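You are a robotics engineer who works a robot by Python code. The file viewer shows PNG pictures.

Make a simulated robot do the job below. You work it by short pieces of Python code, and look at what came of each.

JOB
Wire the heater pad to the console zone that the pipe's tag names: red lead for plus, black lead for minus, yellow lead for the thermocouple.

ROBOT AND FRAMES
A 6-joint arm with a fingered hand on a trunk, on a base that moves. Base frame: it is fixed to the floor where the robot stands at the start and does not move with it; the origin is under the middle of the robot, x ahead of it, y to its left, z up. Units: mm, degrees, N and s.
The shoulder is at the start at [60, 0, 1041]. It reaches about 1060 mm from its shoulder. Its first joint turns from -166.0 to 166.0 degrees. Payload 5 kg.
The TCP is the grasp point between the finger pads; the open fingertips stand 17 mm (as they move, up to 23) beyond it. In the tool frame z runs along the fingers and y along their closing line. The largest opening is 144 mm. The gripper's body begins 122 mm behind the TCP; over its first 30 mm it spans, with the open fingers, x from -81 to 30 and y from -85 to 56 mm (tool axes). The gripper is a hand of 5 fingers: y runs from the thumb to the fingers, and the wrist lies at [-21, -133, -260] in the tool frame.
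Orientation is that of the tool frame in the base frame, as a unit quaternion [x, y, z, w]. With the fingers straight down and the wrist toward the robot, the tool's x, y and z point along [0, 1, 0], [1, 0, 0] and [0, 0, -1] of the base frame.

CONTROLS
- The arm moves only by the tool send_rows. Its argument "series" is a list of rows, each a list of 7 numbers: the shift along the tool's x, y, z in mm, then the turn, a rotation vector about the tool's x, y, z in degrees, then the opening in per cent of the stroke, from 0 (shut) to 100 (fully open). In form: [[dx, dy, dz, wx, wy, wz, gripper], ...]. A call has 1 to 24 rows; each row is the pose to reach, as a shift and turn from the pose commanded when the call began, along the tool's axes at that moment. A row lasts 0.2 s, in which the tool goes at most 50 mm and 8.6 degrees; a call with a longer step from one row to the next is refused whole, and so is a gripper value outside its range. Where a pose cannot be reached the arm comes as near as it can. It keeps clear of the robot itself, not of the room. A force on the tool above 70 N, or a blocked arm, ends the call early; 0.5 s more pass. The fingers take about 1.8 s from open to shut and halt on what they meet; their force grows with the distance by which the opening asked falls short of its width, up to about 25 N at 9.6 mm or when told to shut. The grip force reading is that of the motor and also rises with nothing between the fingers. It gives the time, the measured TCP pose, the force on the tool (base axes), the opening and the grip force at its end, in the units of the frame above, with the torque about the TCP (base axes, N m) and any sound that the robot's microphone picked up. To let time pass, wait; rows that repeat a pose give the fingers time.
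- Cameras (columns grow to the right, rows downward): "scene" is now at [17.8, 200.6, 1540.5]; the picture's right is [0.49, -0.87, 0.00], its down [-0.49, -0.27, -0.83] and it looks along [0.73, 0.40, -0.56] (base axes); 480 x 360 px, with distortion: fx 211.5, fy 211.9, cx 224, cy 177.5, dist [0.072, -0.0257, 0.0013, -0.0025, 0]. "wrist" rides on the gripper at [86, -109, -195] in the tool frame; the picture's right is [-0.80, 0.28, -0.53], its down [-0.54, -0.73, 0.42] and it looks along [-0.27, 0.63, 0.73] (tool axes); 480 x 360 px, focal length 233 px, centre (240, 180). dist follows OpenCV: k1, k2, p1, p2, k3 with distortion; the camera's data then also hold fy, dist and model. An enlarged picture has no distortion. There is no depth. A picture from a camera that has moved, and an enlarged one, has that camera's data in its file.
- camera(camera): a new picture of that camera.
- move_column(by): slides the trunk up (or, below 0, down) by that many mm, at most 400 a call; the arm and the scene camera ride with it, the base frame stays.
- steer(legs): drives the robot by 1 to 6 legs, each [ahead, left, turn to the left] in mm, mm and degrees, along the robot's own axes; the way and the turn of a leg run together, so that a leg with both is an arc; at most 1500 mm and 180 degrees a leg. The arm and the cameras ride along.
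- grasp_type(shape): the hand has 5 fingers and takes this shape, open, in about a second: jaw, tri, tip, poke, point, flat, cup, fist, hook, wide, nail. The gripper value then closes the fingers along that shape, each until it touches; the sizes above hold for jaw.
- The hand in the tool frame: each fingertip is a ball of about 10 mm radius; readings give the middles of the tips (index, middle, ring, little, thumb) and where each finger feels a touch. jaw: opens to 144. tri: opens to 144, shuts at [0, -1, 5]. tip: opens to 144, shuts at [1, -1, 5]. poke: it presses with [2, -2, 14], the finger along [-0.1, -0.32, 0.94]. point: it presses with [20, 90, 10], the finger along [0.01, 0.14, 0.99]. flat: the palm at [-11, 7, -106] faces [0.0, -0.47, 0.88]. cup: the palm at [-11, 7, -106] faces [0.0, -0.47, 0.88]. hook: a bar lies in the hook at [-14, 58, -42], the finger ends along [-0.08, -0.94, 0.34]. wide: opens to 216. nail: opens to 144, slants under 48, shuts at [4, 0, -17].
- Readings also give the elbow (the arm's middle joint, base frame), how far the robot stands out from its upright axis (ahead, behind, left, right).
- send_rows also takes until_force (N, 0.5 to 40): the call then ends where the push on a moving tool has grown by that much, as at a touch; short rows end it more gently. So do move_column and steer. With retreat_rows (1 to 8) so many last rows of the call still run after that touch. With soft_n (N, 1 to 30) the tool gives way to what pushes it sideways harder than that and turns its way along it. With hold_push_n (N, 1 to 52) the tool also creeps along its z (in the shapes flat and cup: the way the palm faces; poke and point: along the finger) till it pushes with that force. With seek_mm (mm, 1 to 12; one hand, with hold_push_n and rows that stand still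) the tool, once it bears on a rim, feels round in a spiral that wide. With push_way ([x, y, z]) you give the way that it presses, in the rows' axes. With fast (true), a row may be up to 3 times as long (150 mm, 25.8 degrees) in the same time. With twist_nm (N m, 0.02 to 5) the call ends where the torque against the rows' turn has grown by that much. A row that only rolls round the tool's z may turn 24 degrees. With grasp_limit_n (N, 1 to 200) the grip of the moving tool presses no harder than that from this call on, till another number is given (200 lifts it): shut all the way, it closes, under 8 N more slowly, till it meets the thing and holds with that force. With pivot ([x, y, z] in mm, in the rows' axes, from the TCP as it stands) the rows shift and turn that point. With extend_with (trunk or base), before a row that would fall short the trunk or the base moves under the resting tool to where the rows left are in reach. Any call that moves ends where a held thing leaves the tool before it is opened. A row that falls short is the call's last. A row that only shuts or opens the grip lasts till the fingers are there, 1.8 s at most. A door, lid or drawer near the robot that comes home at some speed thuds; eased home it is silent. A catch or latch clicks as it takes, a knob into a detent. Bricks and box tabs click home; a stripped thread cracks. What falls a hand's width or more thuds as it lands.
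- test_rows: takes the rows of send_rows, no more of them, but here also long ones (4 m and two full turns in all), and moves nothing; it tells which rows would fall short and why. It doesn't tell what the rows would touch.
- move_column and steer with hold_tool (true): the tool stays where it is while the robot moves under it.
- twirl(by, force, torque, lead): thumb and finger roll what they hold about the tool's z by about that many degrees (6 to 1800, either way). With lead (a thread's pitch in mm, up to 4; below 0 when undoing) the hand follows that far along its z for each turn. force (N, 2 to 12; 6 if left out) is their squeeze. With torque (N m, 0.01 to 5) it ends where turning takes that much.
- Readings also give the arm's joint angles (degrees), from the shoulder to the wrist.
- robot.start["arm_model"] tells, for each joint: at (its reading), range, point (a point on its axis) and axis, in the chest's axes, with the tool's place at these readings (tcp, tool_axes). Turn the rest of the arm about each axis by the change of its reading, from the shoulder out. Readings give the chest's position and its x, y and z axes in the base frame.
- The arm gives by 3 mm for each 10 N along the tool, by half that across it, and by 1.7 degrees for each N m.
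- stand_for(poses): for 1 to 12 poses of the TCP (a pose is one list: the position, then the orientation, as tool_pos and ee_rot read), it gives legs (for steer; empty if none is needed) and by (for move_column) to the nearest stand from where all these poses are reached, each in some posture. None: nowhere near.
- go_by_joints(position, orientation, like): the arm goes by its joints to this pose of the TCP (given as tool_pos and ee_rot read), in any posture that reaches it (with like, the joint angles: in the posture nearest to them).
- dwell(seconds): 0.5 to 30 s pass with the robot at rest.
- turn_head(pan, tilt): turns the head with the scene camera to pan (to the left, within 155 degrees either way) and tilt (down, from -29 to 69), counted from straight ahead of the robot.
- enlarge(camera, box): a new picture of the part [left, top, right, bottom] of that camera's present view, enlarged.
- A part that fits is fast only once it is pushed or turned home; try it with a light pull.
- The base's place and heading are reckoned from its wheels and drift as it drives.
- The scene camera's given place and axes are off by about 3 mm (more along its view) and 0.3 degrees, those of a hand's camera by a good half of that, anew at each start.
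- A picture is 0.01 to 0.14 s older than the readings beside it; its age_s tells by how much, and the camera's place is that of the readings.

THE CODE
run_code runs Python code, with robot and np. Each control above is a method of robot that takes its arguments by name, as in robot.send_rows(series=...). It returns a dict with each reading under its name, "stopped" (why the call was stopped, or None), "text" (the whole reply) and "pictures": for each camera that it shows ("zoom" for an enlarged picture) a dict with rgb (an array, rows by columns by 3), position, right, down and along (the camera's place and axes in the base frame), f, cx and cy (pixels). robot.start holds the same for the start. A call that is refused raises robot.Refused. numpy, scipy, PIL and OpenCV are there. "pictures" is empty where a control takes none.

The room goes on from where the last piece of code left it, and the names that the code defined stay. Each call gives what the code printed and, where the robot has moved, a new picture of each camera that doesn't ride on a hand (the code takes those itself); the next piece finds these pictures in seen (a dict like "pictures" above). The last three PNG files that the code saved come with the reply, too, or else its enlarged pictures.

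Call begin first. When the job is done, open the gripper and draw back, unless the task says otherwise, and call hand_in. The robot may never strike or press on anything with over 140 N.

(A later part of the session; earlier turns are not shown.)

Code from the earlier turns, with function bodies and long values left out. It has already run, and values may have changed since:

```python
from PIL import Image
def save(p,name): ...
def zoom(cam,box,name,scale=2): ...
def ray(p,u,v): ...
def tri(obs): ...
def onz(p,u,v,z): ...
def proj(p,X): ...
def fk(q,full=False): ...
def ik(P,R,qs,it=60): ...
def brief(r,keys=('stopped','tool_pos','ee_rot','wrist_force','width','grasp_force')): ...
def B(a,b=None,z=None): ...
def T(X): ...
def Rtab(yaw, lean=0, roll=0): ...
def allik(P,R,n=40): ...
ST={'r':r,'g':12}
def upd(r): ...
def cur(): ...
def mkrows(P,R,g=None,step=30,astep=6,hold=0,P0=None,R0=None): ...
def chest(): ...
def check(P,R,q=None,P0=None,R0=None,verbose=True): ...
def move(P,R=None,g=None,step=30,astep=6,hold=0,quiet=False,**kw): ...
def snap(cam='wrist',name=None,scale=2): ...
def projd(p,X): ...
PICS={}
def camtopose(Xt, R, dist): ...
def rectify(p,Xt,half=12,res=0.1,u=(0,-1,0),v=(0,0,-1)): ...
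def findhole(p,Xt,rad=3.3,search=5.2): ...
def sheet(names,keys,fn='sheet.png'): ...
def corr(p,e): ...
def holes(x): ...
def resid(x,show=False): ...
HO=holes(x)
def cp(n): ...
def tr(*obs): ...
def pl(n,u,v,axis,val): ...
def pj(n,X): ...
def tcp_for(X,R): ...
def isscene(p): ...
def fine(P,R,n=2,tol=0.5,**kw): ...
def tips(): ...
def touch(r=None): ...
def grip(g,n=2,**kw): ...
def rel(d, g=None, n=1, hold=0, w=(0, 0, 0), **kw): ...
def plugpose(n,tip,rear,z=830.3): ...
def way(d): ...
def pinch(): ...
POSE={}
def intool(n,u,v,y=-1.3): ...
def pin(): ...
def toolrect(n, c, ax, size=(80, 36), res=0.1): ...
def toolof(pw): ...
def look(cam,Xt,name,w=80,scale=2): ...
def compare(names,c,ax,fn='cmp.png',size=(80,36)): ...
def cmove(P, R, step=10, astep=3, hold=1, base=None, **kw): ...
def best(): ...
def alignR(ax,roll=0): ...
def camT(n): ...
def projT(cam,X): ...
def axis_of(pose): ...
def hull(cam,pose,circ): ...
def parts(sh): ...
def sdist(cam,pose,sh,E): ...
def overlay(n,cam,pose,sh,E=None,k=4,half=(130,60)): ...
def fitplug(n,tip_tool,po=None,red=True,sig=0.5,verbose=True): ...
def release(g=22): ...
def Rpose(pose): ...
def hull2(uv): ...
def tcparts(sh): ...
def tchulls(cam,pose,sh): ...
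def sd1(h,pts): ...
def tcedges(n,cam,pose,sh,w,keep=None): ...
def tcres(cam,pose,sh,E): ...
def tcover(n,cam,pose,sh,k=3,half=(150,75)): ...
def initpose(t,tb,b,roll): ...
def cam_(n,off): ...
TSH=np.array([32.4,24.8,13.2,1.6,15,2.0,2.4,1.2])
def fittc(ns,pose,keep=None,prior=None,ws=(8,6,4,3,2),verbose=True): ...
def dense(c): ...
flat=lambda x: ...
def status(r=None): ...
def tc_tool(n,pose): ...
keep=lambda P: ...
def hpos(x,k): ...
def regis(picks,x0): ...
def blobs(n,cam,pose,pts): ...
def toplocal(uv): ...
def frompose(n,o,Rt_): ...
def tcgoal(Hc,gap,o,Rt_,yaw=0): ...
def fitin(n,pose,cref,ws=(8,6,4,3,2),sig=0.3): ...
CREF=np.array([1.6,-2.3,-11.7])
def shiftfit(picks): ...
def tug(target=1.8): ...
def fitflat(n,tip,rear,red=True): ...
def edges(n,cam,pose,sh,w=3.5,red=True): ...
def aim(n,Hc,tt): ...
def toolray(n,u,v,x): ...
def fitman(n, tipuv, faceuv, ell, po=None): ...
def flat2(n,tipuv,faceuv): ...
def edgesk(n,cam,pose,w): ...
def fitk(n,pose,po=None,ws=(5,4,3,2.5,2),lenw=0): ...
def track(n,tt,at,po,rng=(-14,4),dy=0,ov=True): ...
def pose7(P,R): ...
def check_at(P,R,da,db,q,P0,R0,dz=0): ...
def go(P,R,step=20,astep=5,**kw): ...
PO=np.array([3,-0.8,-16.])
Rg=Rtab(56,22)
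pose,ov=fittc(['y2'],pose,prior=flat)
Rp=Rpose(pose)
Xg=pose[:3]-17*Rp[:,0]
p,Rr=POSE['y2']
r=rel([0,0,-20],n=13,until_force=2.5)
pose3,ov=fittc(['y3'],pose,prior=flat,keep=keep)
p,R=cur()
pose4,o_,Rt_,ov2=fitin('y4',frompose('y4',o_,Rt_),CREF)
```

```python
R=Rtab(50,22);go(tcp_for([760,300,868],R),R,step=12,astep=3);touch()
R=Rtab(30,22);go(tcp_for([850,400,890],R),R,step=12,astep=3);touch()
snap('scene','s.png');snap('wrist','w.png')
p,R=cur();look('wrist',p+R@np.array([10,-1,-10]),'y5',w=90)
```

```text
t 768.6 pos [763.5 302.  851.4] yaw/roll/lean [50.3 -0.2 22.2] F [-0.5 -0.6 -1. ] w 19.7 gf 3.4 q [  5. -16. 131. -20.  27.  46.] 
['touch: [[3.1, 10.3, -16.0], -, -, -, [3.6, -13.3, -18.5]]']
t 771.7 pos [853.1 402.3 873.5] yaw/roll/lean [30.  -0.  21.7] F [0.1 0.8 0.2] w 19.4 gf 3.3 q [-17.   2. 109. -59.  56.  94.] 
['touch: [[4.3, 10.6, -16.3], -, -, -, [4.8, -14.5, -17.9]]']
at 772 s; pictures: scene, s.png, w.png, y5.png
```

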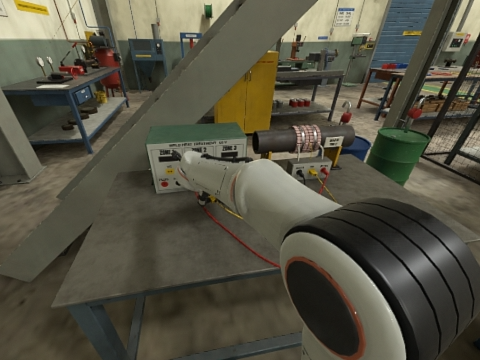

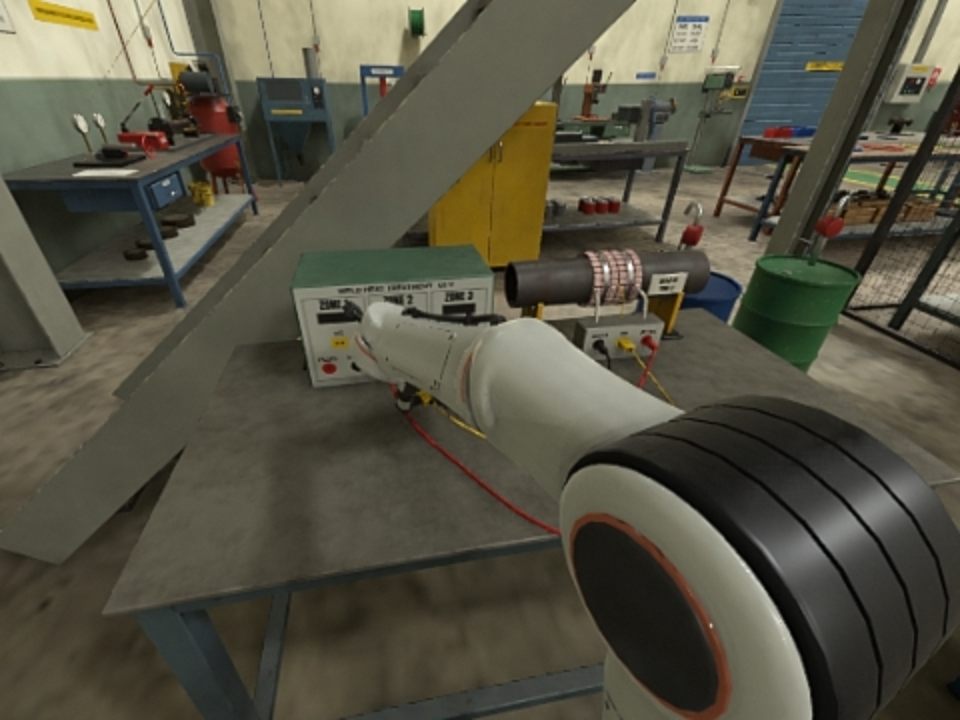

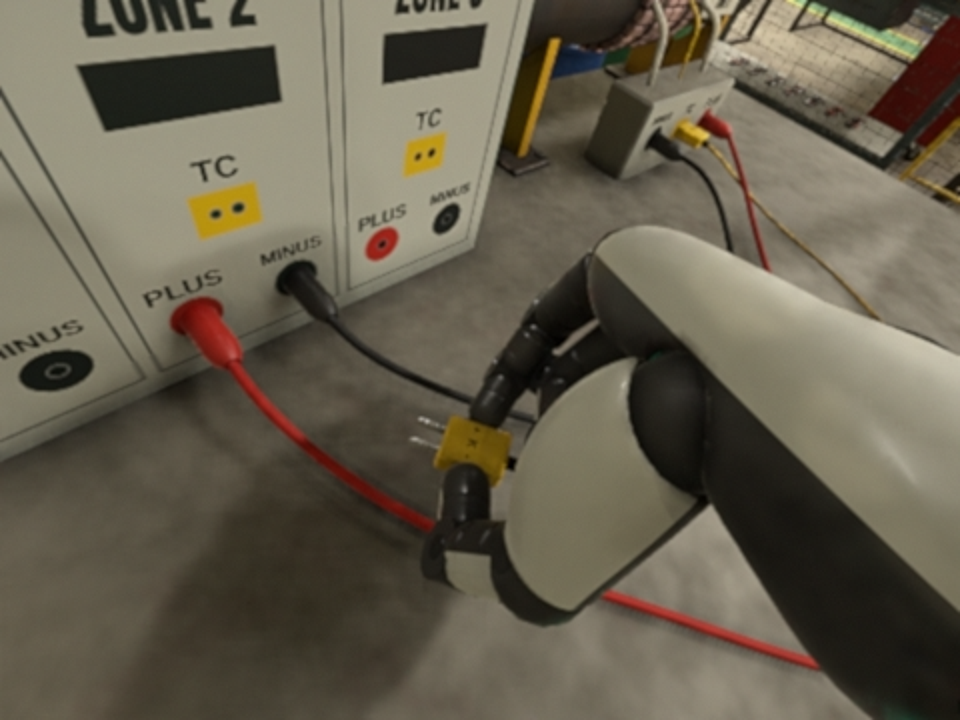

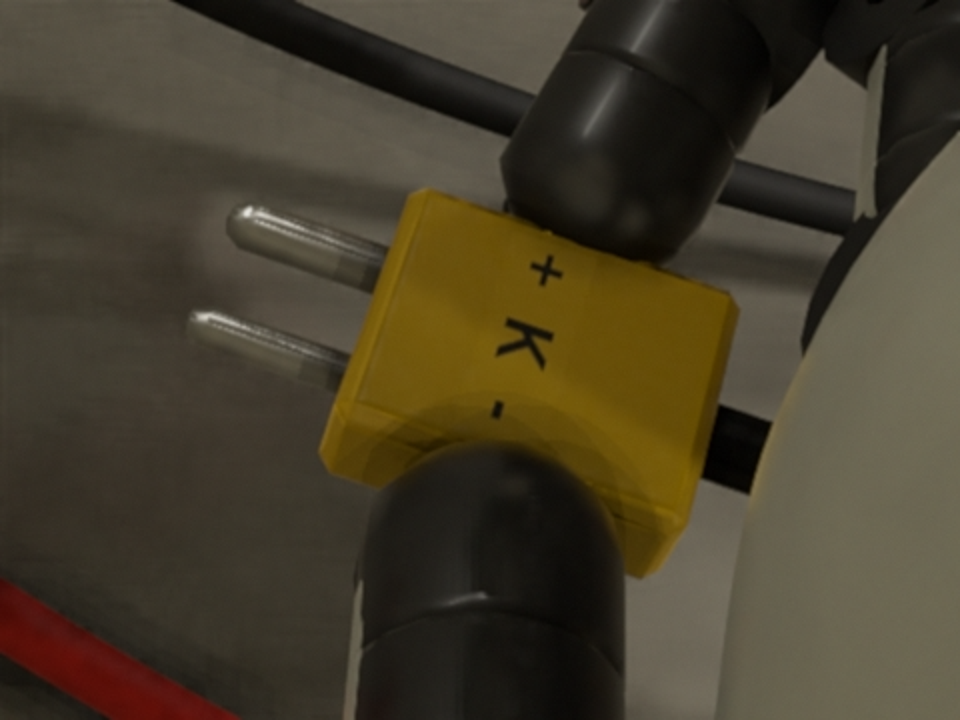

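```python
Hc=np.array([1012.3,431.5,924.2])
Pf,Rf=tcgoal(Hc,-15,o_,Rt_);check(Pf,Rf);print('camera at end',Pf+Rf@np.array([86,-109,-195.]))
R=Rtab(25,22);go(tcp_for([915,535,922],R),R,step=14,astep=3);touch()
R=Rtab(20,22);go(tcp_for([925,440,924],R),R,step=14,astep=3);touch()
look('wrist',Hc,'t1',w=50)
P,R=tcgoal(Hc,22,o_,Rt_);cmove(P,R,step=8,astep=3);touch()
look('wrist',Hc,'t2',w=50)
p,R=cur();look('wrist',p+R@np.array([12,-1,-9]),'y6',w=90)
pose6,o_,Rt_,ov2=fitin('y6',frompose('y6',o_,Rt_),CREF);Image.fromarray(ov2).save('o.png')
print([pj(n,HO[k]) for n in ('t1','t2') for k in ('ctl','ctr')])
```

```text
path ok True end q [-20.5  42.3  47.1 -74.9 106.6  86.7] max step 5.4
camera at end [1010.6  534.4 1127.1]
t 775.0 pos [919.  533.9 907.2] yaw/roll/lean [25.   0.  22.3] F [0.  0.3 0.4] w 19.0 gf 3.0 q [-29.  21.  82. -65.  78.  94.] 
['touch: [[3.4, 10.8, -14.4], -, -, -, [3.0, -15.0, -16.7]]']
t 776.9 pos [926.8 441.1 908. ] yaw/roll/lean [19.6  0.1 21.7] F [-0.7 -0.3  0.3] w 19.0 gf 2.9 q [-21.  18.  85. -64.  75.  92.] 
['touch: [[2.9, 10.5, -14.8], -, -, -, [4.0, -14.1, -17.4]]']
t 779.2 pos [960.9 430.9 912.7] yaw/roll/lean [-2.   0.5 21.5] F [-0.7 -0.7 -0.8] w 19.0 gf 2.8 q [-22.  34.  61. -73. 102.  93.] 
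['touch: [[2.7, 11.3, -16.4], -, -, -, [3.5, -13.7, -16.8]]']
y6 pose [975.9 432.6 924.1   0.3   2.3  -0.5] dil -0.52 rms 0.51 273
  in tool: front [18.2 -3.  -6.2] centre [  3.1  -2.4 -11.4] yaw 2.4 pitchdown 19.0 roll -0.2
[array([376.4, 385.2]), array([525.6, 277.7]), array([398.8, 420.8]), array([487.7, 241. ])]
at 779 s; pictures: scene, t2.png, y6.png, o.png
```

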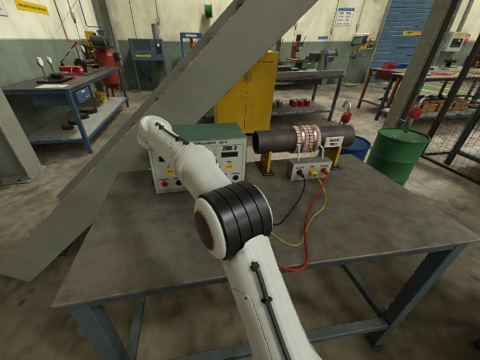

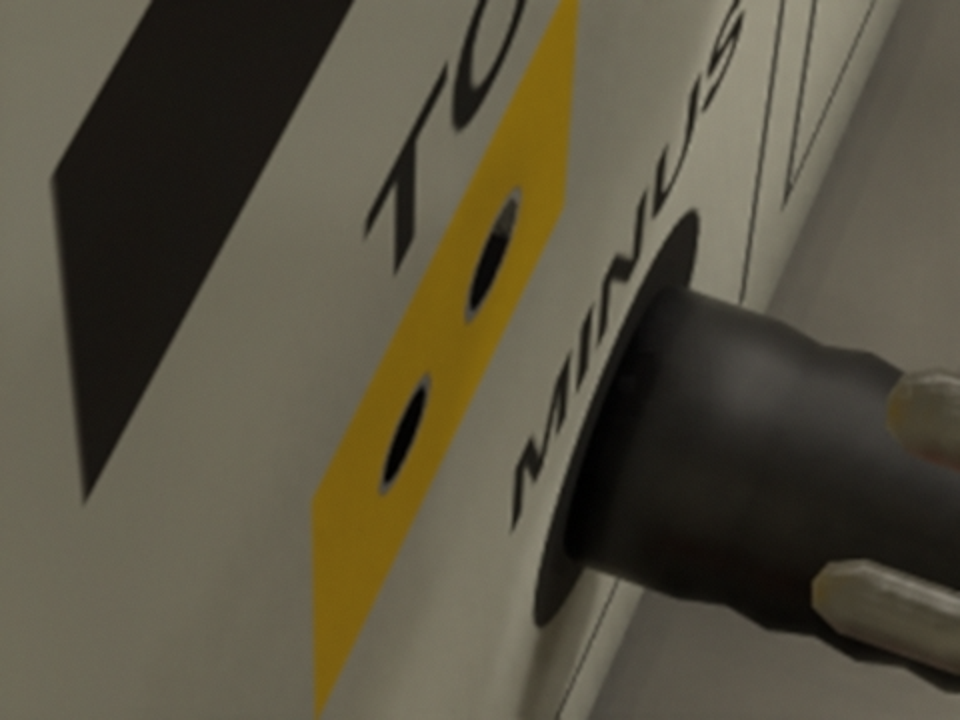

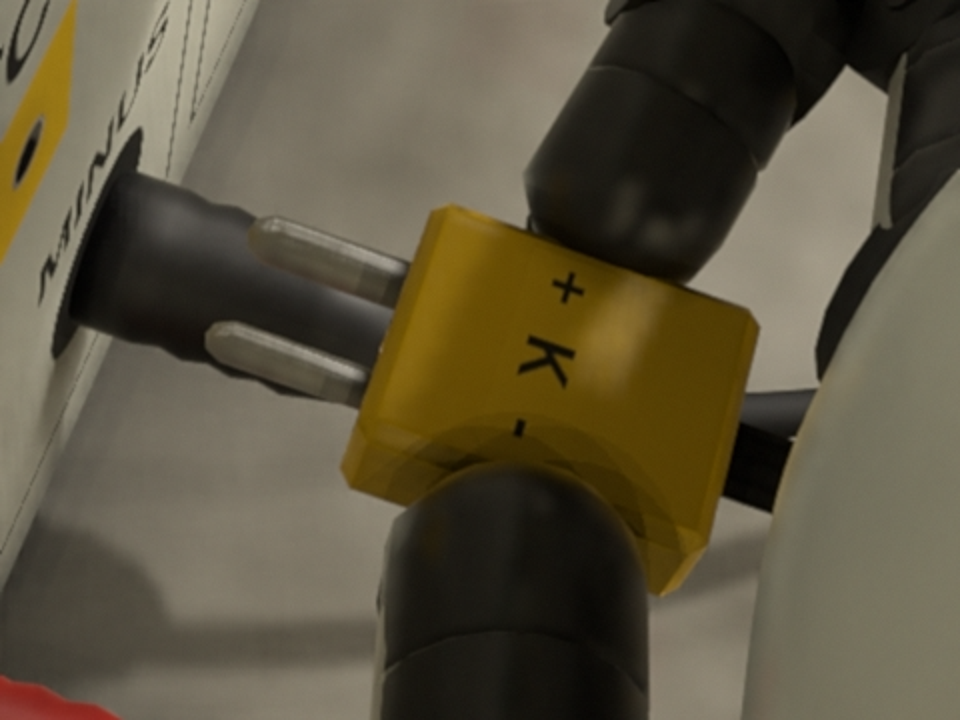

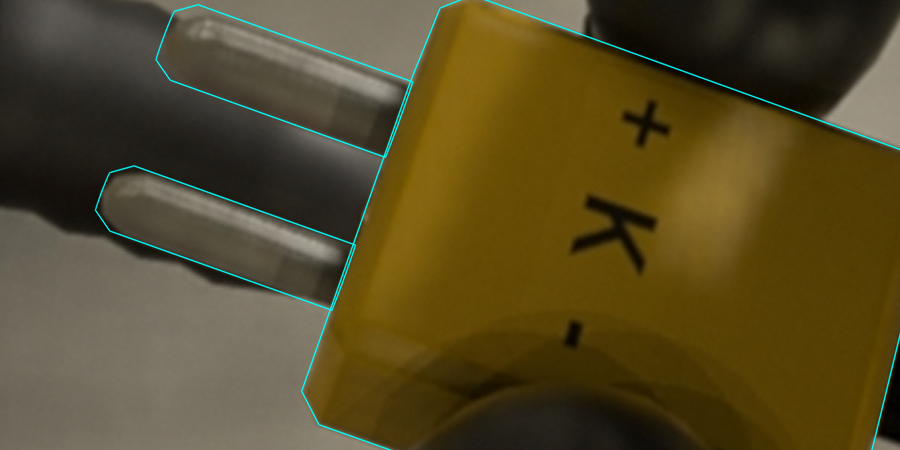

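```python
d=shiftfit([('t2','ctl',406,434),('t2','ctr',493,255)])
Hc=(HO['ctl']+HO['ctr'])/2+d;print(Hc)
P,R=tcgoal(Hc,4,o_,Rt_,yaw=-0.3)
cmove(P,R,step=5,astep=2,base=POSE['y6'],until_force=3);touch()
p,R=cur();look('wrist',p+R@np.array([14,-1,-8]),'y7',w=90)
pose7_,o_,Rt_,ov2=fitin('y7',frompose('y7',o_,Rt_),CREF);Image.fromarray(ov2).save('o.png')
look('wrist',Hc-[5,0,0],'t3',w=45)
print([pj('t3',HO[k]+d) for k in ('ctl','ctr')]);Rp=Rpose(pose7_)
print('tips',[pose7_[:3]+Rp@np.array([15,y,0]) for y in (5.5,-5.5)],[pj('t3',pose7_[:3]+Rp@np.array([15,y,0])) for y in (5.5,-5.5)])
```

```text
panel shift [-0.3 -0.  -1.2] res [-0.7  0.2  0.7 -0.3]
[1012.3  431.4  923. ]
t 780.4 pos [978.3 431.9 912.5] yaw/roll/lean [-2.4  1.2 19.6] F [ 0.5 -0.6 -1. ] w 19.0 gf 2.8 q [-21.  39.  52. -74. 107.  87.] 
['touch: [[3.4, 11.1, -16.3], -, -, -, [3.4, -13.8, -16.8]]']
y7 pose [993.1 432.3 924.6   0.2   0.5  -0.1] dil -0.57 rms 0.66 274
  in tool: front [18.1 -3.1 -6.2] centre [  3.   -2.3 -11.4] yaw 3.0 pitchdown 19.0 roll -0.3
[array([302.5, 408. ]), array([387.9, 202.1])]
tips [array([1008.1,  437.9,  924.7]), array([1008.1,  426.9,  924.8])] [array([390.8, 440.1]), array([472.3, 230.6])]
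at 780 s; pictures: scene, y7.png, o.png, t3.png
```

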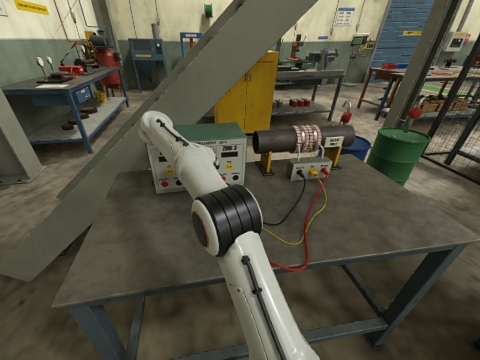

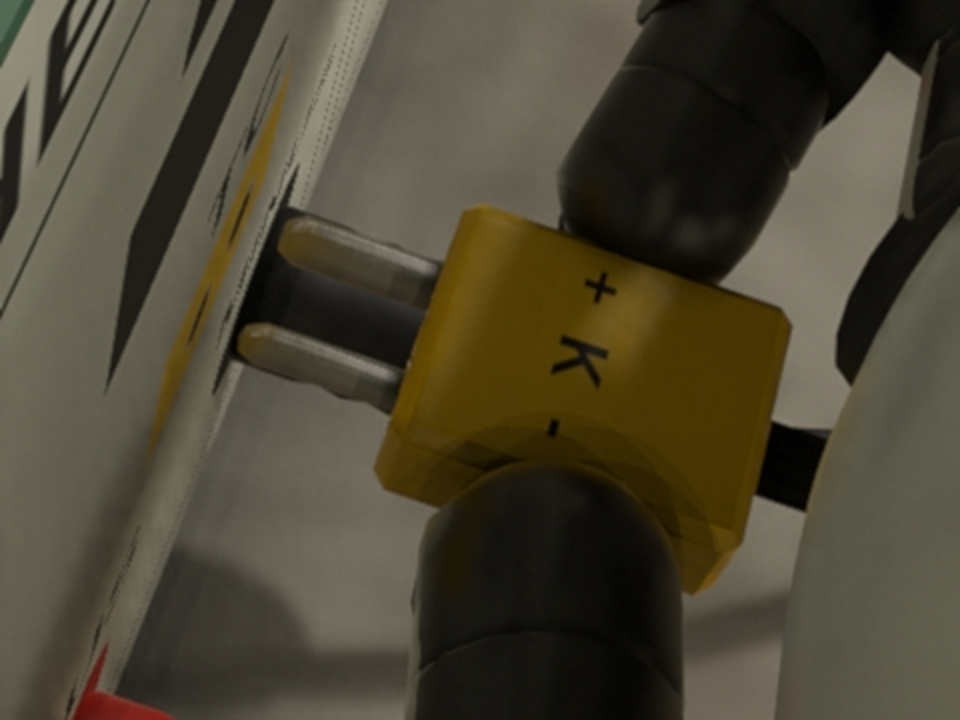

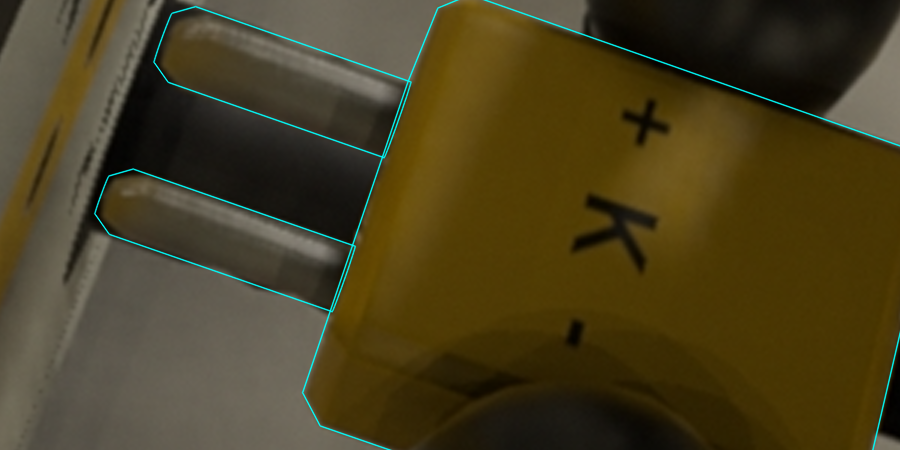

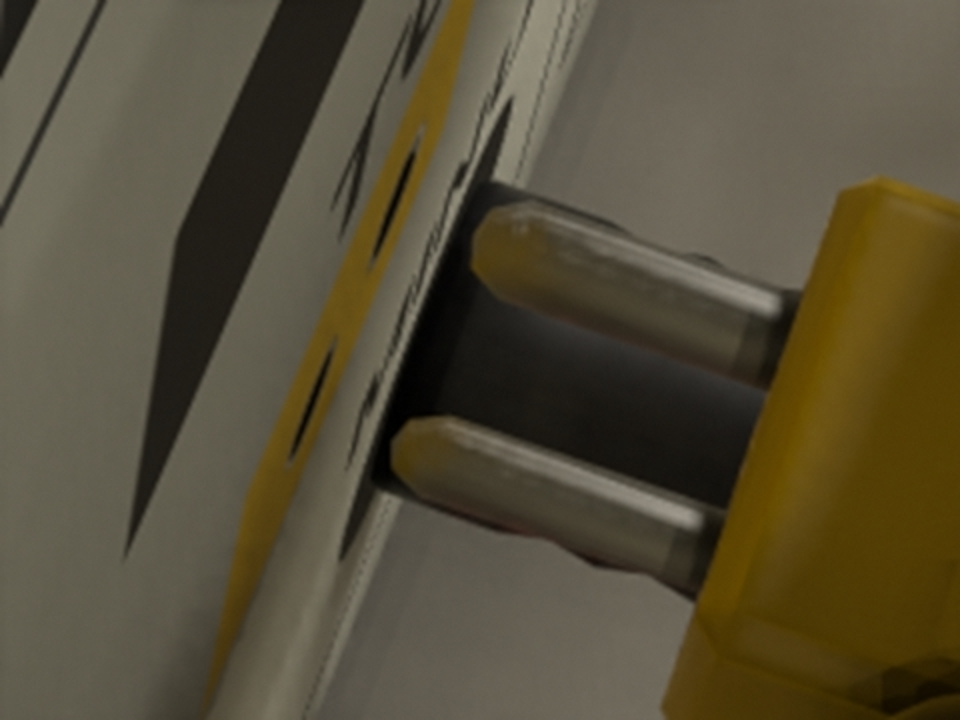

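```python
d3=shiftfit([('t3','ctl',312,401),('t3','ctr',397,198)]);print(cur()[0]-POSE['y7'][0])
R_=cur()[1];db=-0.9;dz=-0.3
rows=[[*map(float,R_.T@np.array(v)),0,0,0,0] for v in [(0.3,db,dz),(1,db,dz)]+[(1+1.3*k,db,dz) for k in range(1,10)]]
r=upd(robot.send_rows(series=rows,until_force=3,grasp_limit_n=8));status();touch()
p,R=cur();look('wrist',p+R@np.array([14,-1,-8]),'y8',w=80)
```

```text
panel shift [-0.6 -0.7 -1.8] res [ 0.1  0.9 -0.1 -1. ]
[ 0.3  1.8 -0.2]
t 783.1 pos [986.5 430.1 911.4] yaw/roll/lean [-2.5  1.1 19.4] F [-1.   0.1 -0.1] w 19.4 gf 6.5 q [-20.  41.  48. -75. 109.  84.] STOP:stopped in row 11: the force on the tool changed by as much as was asked; the commanded pose now lies on the row's line, as far along as the tool got
['touch: [[3.2, 11.2, -14.8], -, -, -, [2.9, -13.8, -18.0]]']
at 783 s; pictures: scene, y8.png
```

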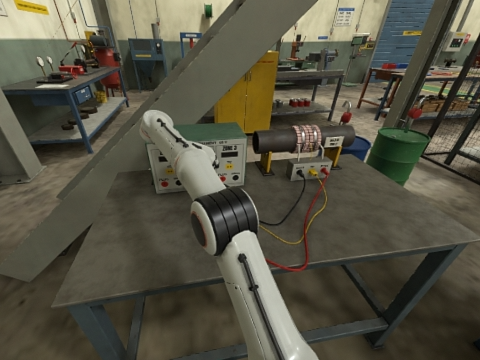

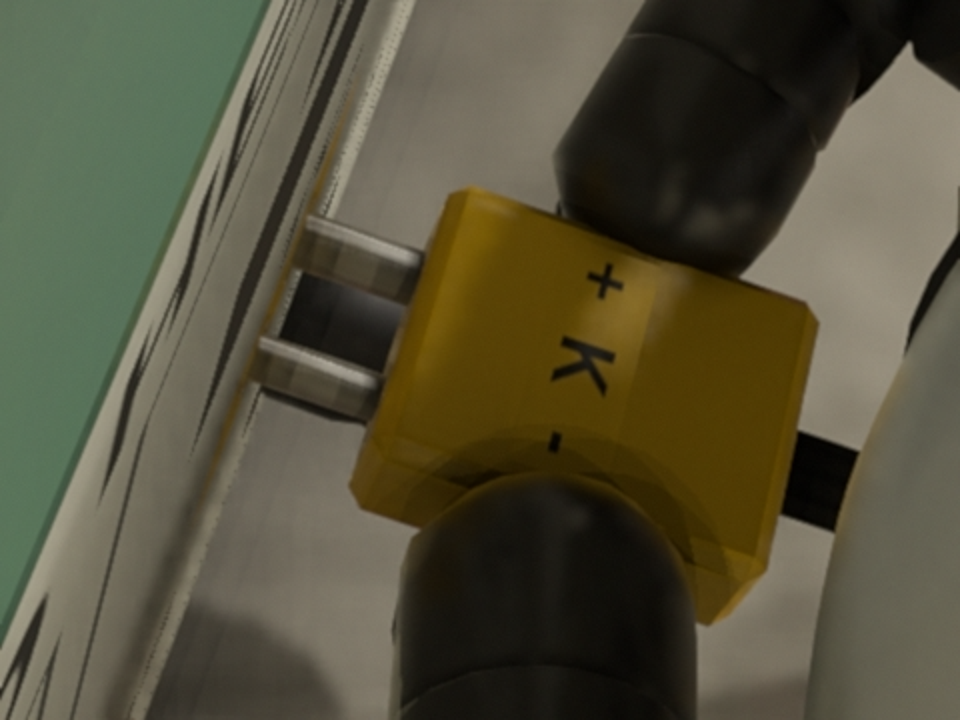

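```python
r=rel([12,0,0],n=12,until_force=13,grasp_limit_n=20);touch()
p,R=cur();look('wrist',p+R@np.array([14,-1,-8]),'y9',w=80)
```

```text
t 786.3 pos [996.2 430.3 913.5] yaw/roll/lean [-2.4  1.  19.4] F [-7.1  0.4 -0.1] w 18.2 gf 20.3 q [-20.  44.  44. -76. 110.  82.] STOP:stopped in row 12: the force on the tool changed by as much as was asked; the commanded pose now lies on the row's line, as far along as the tool got
['touch: [[0.6, 11.4, -11.9], -, -, -, [2.7, -13.6, -16.9]]']
at 786 s; pictures: scene, y9.png
```

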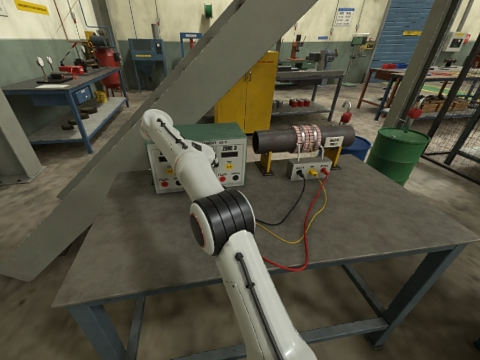

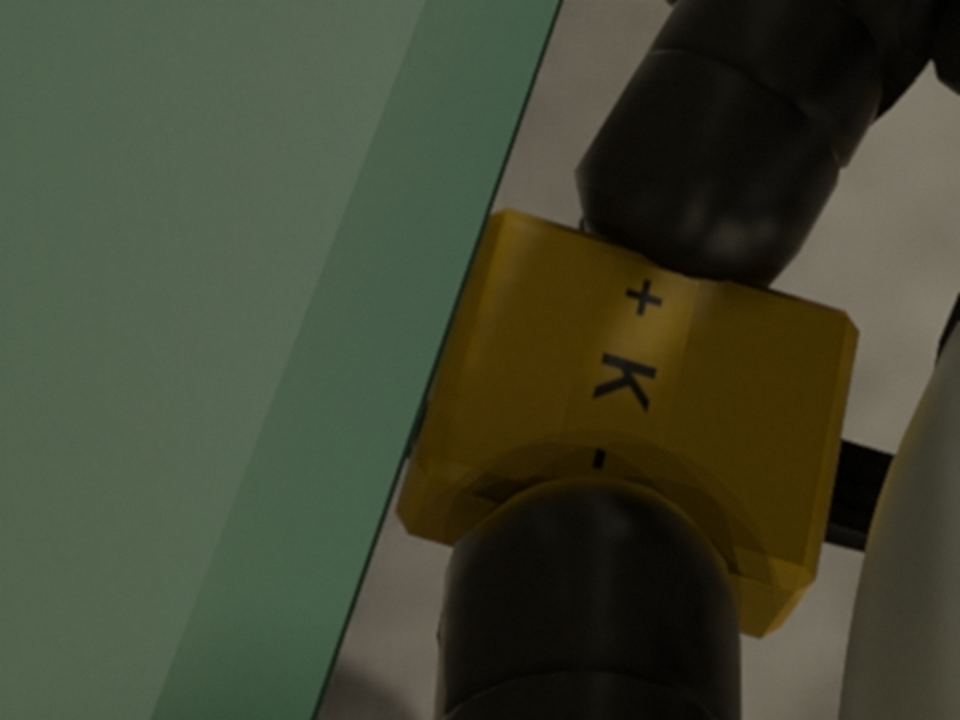

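```python
r=rel([9,0,0],n=12,until_force=14,grasp_limit_n=25);touch()
p,R=cur();look('wrist',p+R@np.array([14,-1,-8]),'y10',w=80)
```

```text
t 789.0 pos [1001.5  430.5  912.4] yaw/roll/lean [-2.6  1.3 19.4] F [-17.3   3.1  -0.4] w 18.5 gf 25.8 q [-20.  46.  41. -76. 112.  81.] 
  !! heard: snap
['touch: [[2.3, 10.9, -11.5], -, -, -, [0.6, -13.8, -16.3]]', 'heard: snap']
at 789 s; pictures: scene, y10.png
```

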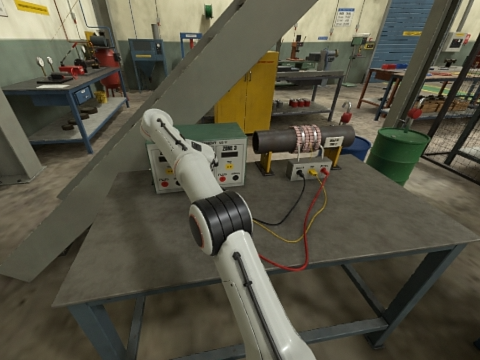

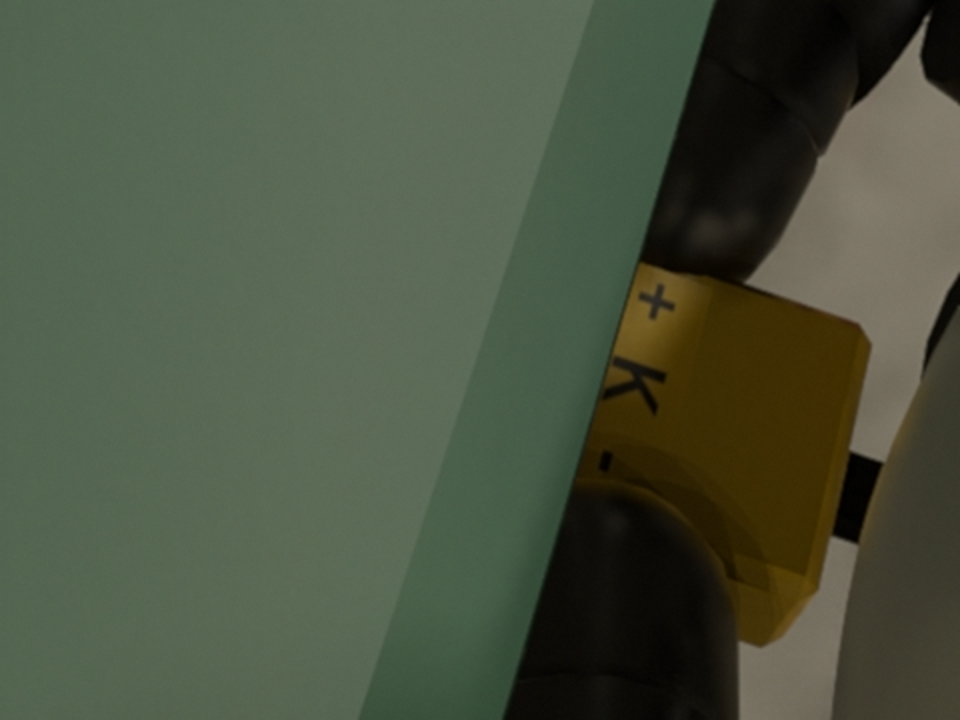

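```python
tug(2.2)
release(26)
R=cur()[1];up=R@np.array([0,0,-1.]);print(up)
rel(up*25+np.array([-4,0,0]),n=5,until_force=3);touch()
rel([-55,0,20],n=5)
R=Rtab(-2,22);go([925,410,955],R,step=10)
look('wrist',[1005,431,895],'c1',w=140)
R=Rtab(25,22);go([890,400,960],R,step=12)
look('wrist',[1005,431,895],'c2',w=130)
```

```text
t 790.1 pos [1001.2  430.4  912.4] yaw/roll/lean [-2.6  1.3 19.4] F [-9.6  3.1 -0.3] w 18.6 gf 24.6 q [-20.  45.  41. -76. 112.  81.] 
t 791.2 pos [999.2 431.  913.2] yaw/roll/lean [-2.4  1.1 19.3] F [ 2.4  4.  -0.1] w 18.1 gf 25.0 q [-20.  44.  43. -76. 111.  82.] 
t 791.7 pos [999.2 431.  913.2] yaw/roll/lean [-2.4  1.1 19.3] F [ 2.3  4.8 -0.6] w 18.1 gf 25.1 q [-20.  44.  42. -76. 111.  82.] 
t 794.1 pos [999.1 431.3 913.1] yaw/roll/lean [-2.4  1.1 19.3] F [0.3 0.3 0.1] w 36.6 gf 0.0 q [-20.  45.  42. -76. 111.  81.] 
[]
[-0.3 -0.   0.9]
t 795.7 pos [985.8 429.8 934.5] yaw/roll/lean [-2.7  1.4 19.2] F [-0.   0.2  0. ] w 36.6 gf 0.0 q [-20.  42.  43. -77. 113.  80.] 
[]
t 797.2 pos [930.9 430.4 955.3] yaw/roll/lean [-2.5  1.5 19.4] F [ 0.8  1.  -0.2] w 36.6 gf 0.2 q [-22.  30.  60. -75. 110.  86.] 
t 798.2 pos [924.7 409.6 954.7] yaw/roll/lean [-2.  -0.2 21.8] F [-0.2  1.2 -0.9] w 36.6 gf 0.0 q [-22.  25.  68. -75. 104.  91.] 
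t 799.9 pos [890.2 399.5 960.6] yaw/roll/lean [25.   0.2 22.2] F [-0.3 -0.2 -1.2] w 36.6 gf 0.0 q [-17.   7.  92. -59.  71.  83.]
at 800 s; pictures: scene, c1.png, c2.png
```

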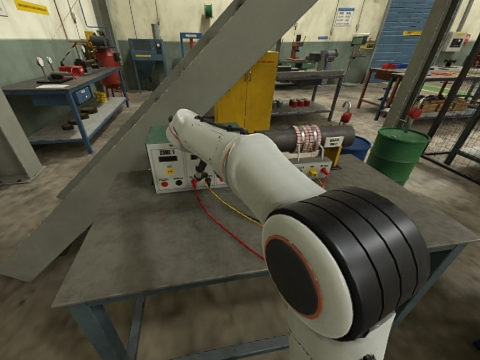

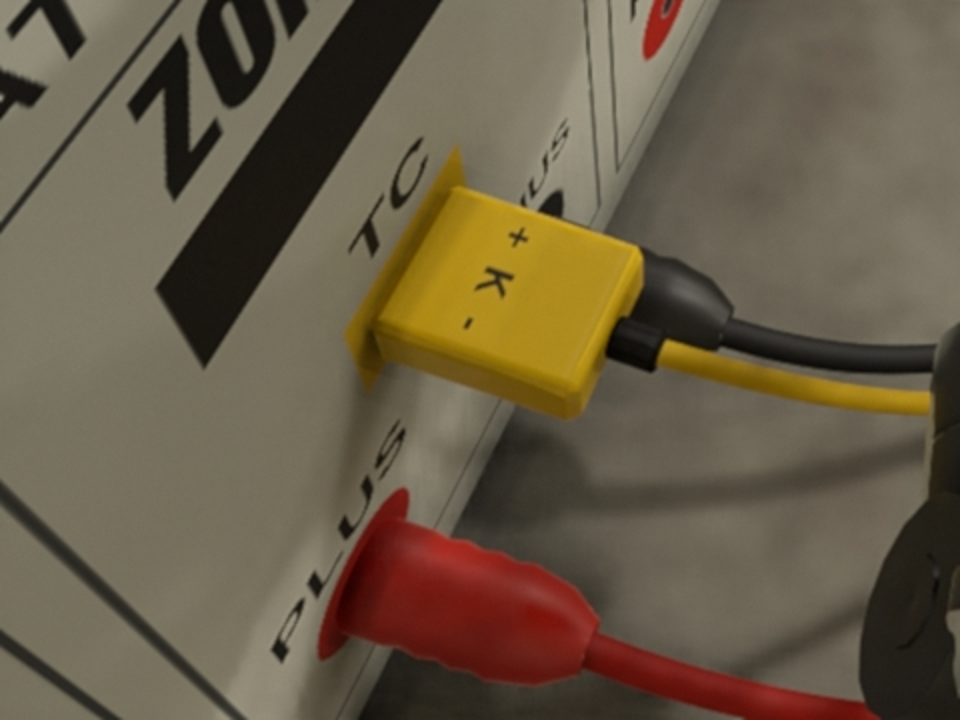

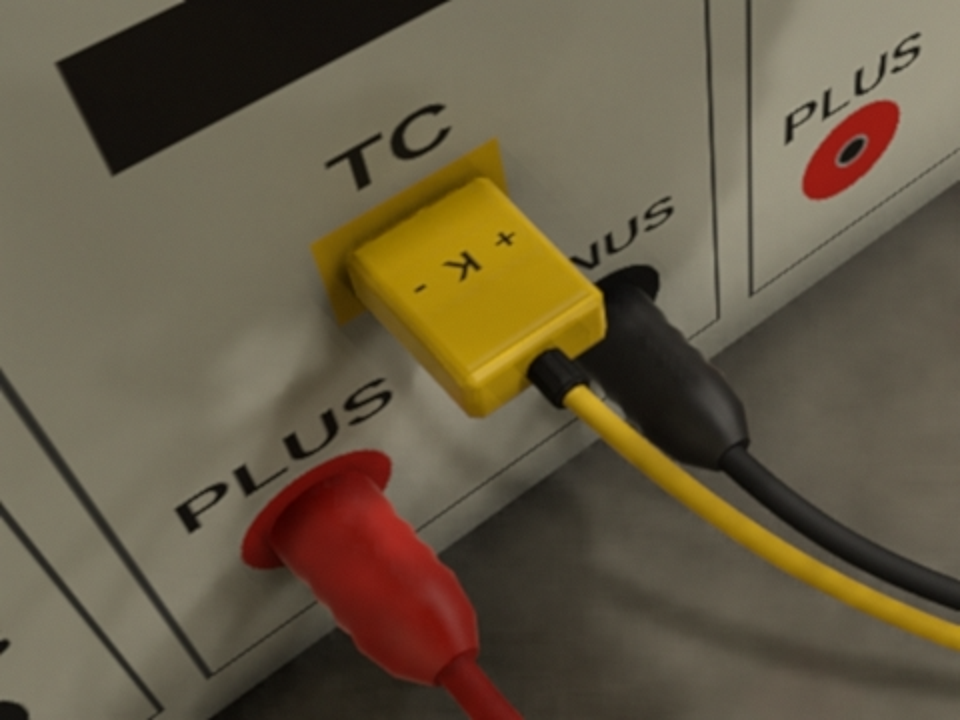

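```python
R=Rtab(0,17);go([950,431,985],R,step=12,until_force=None) if False else go([950,431,985],R,step=12)
look('wrist',[1008,431,895],'c3',w=80)
go([900,200,985],Rtab(0,20),step=22)
go([900,-40,960],Rtab(5,20),step=22)
go([962,-75,945],Rtab(3,15),step=10)
look('wrist',[1005,-90,864],'c4',w=110)
look('wrist',[1005,-92,864],'c5',w=40)
```

```text
t 801.5 pos [950.9 429.7 984.3] yaw/roll/lean [-0.2 -0.3 17.2] F [-0.5 -0.4 -0.6] w 36.6 gf 0.0 q [-22.  37.  45. -81. 119.  72.] 
t 804.7 pos [897.9 200.1 984.8] yaw/roll/lean [ 0.2  0.  19.8] F [0.1 0.9 0. ] w 36.6 gf 0.0 q [ -1.  14.  79. -64.  86.  80.] 
t 807.9 pos [902.4 -39.6 961. ] yaw/roll/lean [ 5.   0.2 20. ] F [ 0.2 -0.3 -0.5] w 36.6 gf 0.1 q [ 25.  22.  72. -45.  64.  59.] 
t 810.2 pos [961.6 -75.1 944.7] yaw/roll/lean [ 3.  -0.2 15. ] F [ 0.1 -0.1  0.8] w 36.6 gf 0.0 q [ 24.  42.  42. -52.  80.  50.]
at 810 s; pictures: scene, c3.png, c4.png, c5.png
```

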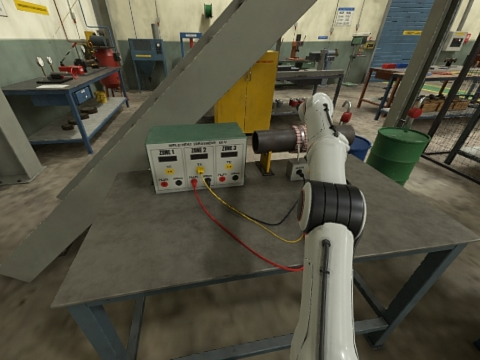

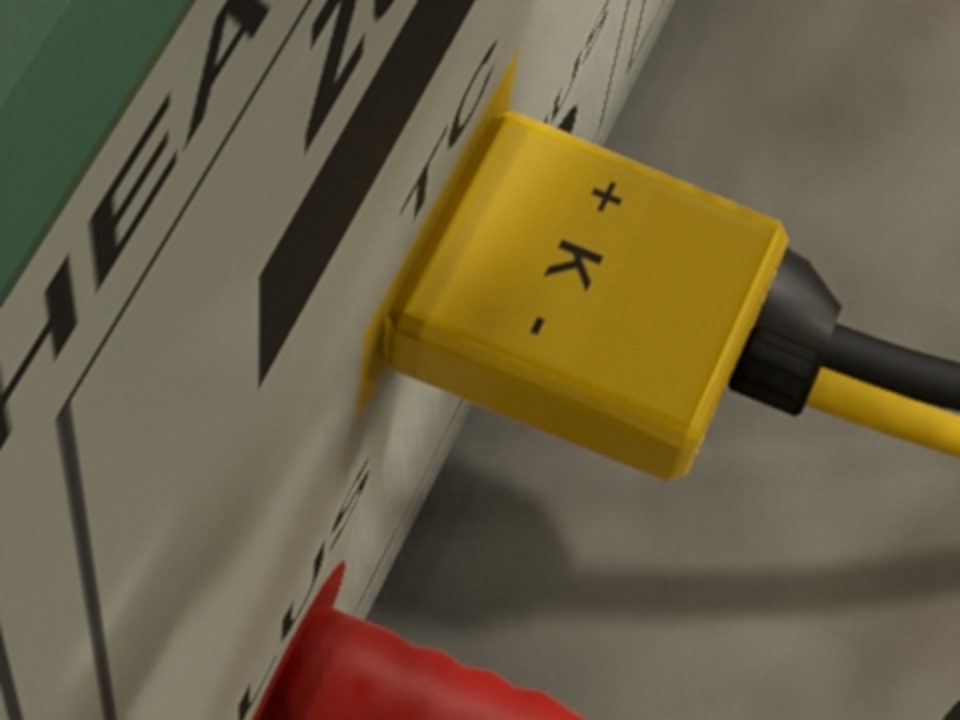

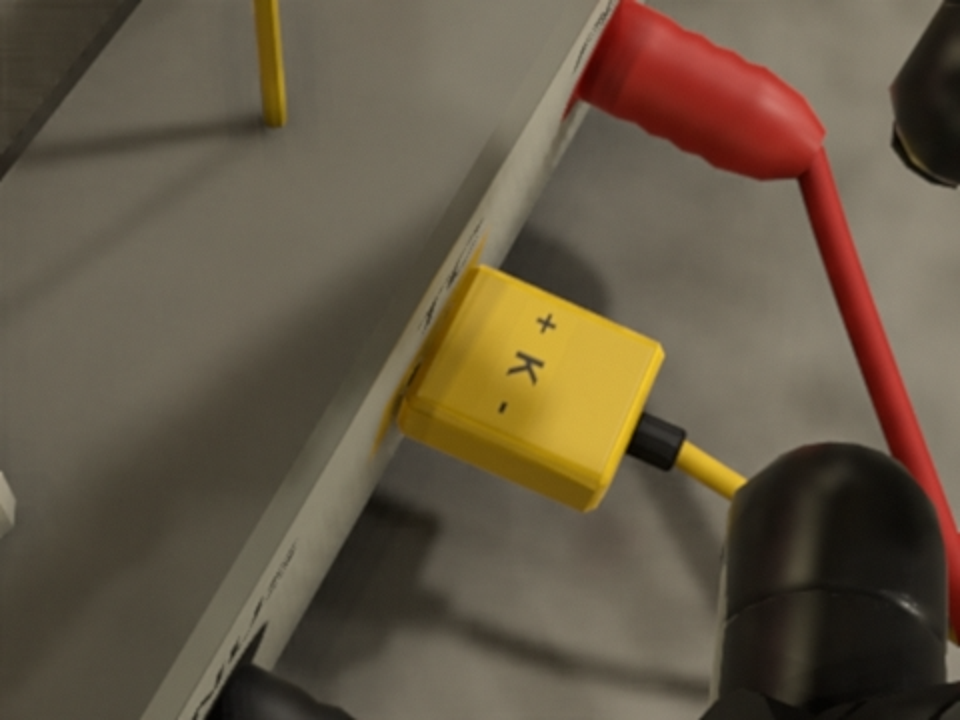

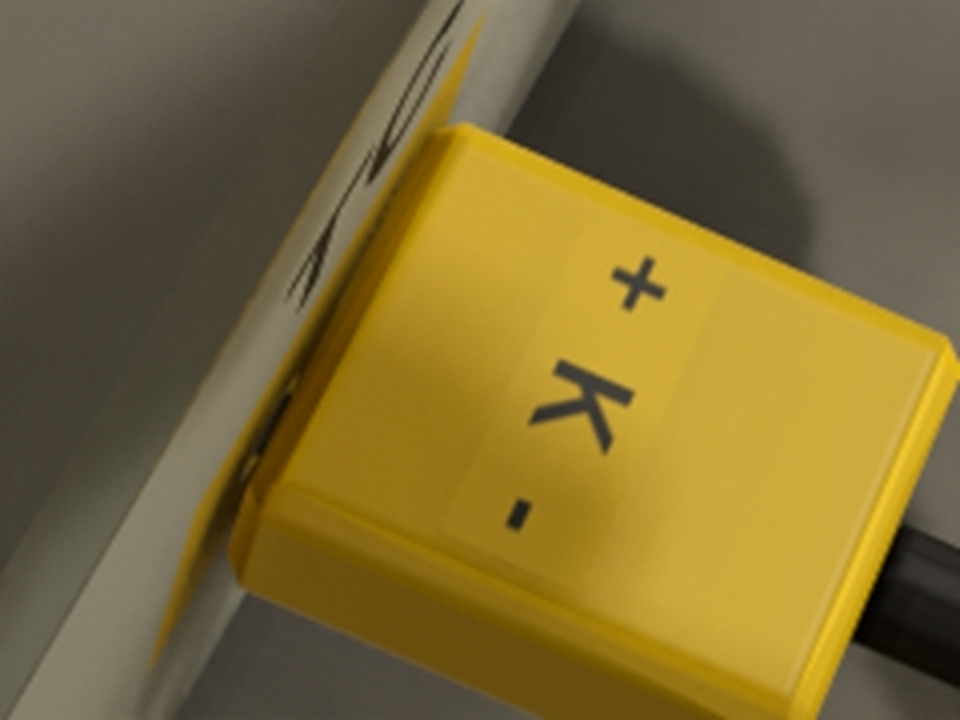

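```python
pz=look('wrist',[995,-92,864],'c6',w=60)
pose,ov=fittc(['c6'],[1009.6,-91.5,864.2,1,0,0],prior=lambda x:[(x[2]-864.2)*5,x[4]*1,x[5]*2],keep=None,ws=(8,6,4,3,2))
Image.fromarray(ov).save('o.png')
# panel edge of the yellow patch and plug front edge, at their known heights
print('patch corners',pl('c5',487,10,2,864.2-11),pl('c5',152,668,2,864.2-11),pl('c5',200,505,2,864.2+11))
print('plug front top',pl('c5',430,140,2,868.5),pl('c5',240,500,2,868.5))
print('console patch',pl('c3',520,50,2,924.2-11),pl('c3',358,415,2,924.2-11),pl('c3',368,335,2,924.2+11),'plug',pl('c3',492,120,2,928.5),pl('c3',388,318,2,928.5))
print(TSH)
```

```text
pose [1010.3  -96.   852.6    2.6    0.5   23.7] rms 3.47 [467]
patch corners [1012.9 -116.   853.2] [1010.9  -72.7  853.2] [1011.1  -73.3  875.2]
plug front top [1010.7  -99.8  868.5] [1010.   -77.1  868.5]
console patch [1015.7  405.5  913.2] [1012.7  447.5  913.2] [1012.3  447.6  935.2] plug [1012.5  420.8  928.5] [1012.4  443.1  928.5]
[32.  24.9 13.2  1.6 15.   2.   2.4  1.2]
at 810 s; pictures: c6.png, o.png
```

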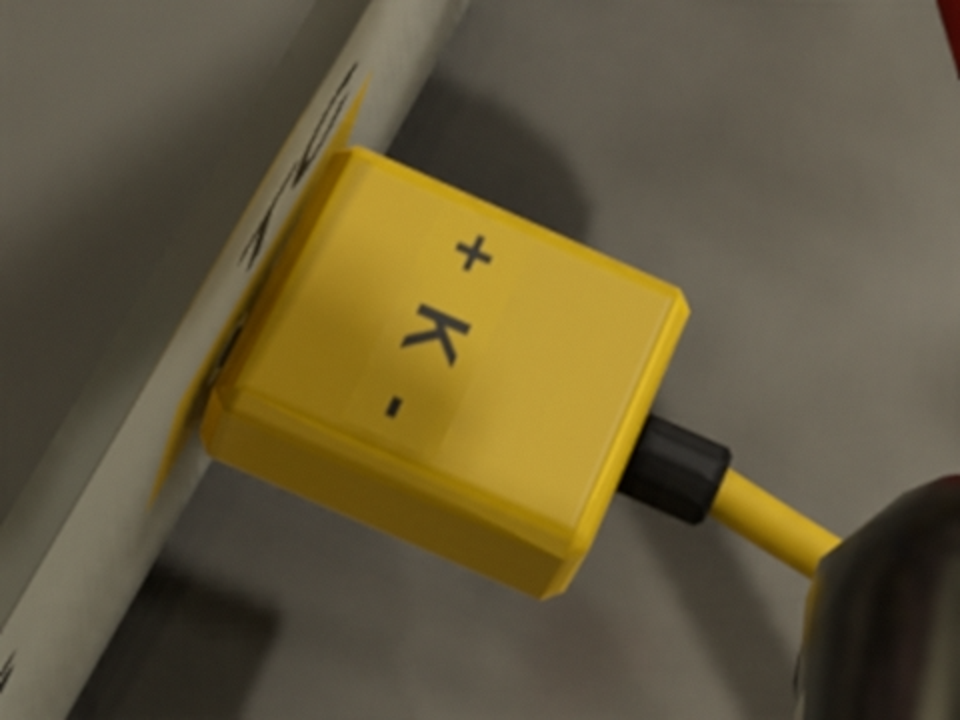

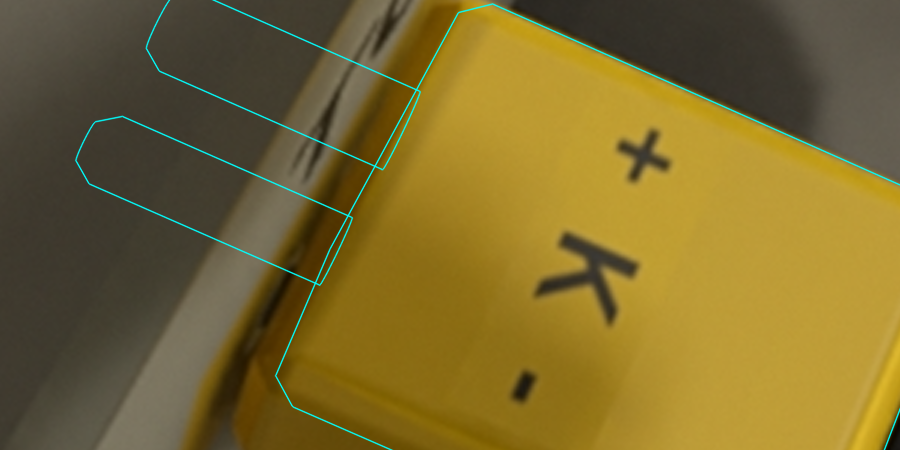

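```python
rel([-45,10,10],n=3)
upd(robot.grasp_type(shape='poke'));grip(0,2);BC=np.array(ST['r']['fingertips'][0])
R=Rtab(5,28);X0=np.array([958,-75.5,865.])
go(X0+[-8,4,40]-R@BC,R,step=10,astep=3)
cmove(X0+[0,0,4]-R@BC,R,step=5,until_force=2);touch()
PICS['w']=snap('wrist','w.png');POSE['w']=toolof(PICS['w']);p,Rr=POSE['w'];print(p+Rr@BC)
look('wrist',[980,-84,864],'c7',w=90)
```

```text
t 811.2 pos [915.4 -65.2 953.4] yaw/roll/lean [ 2.8 -0.2 15.2] F [ 0.7  0.1 -0.8] w 36.6 gf 0.0 q [ 25.  30.  59. -50.  74.  54.] 
t 813.6 pos [913.2 -65.8 953.9] yaw/roll/lean [ 2.9 -0.3 14.9] F [0.  0.  0.1] w 0.0 gf 0.0 q [ 25.  30.  59. -50.  74.  54.] 
[4.2, -2.3, 3.7] [8.0, -5.5, -57.4]
[]
t 815.4 pos [947.  -73.3 906.2] yaw/roll/lean [ 5.   0.3 28.4] F [ 0.8  0.8 -0.1] w 0.0 gf 0.0 q [ 27.  27.  74. -40.  47.  70.] 
t 817.3 pos [951.1 -78.4 872. ] yaw/roll/lean [ 5.3 -0.2 28.1] F [-0.2  0.2  0.1] w 0.0 gf 0.0 q [ 28.  29.  76. -42.  43.  74.] 
[]
[957.7 -77.2 870.3]
at 817 s; pictures: scene, w.png, c7.png
```

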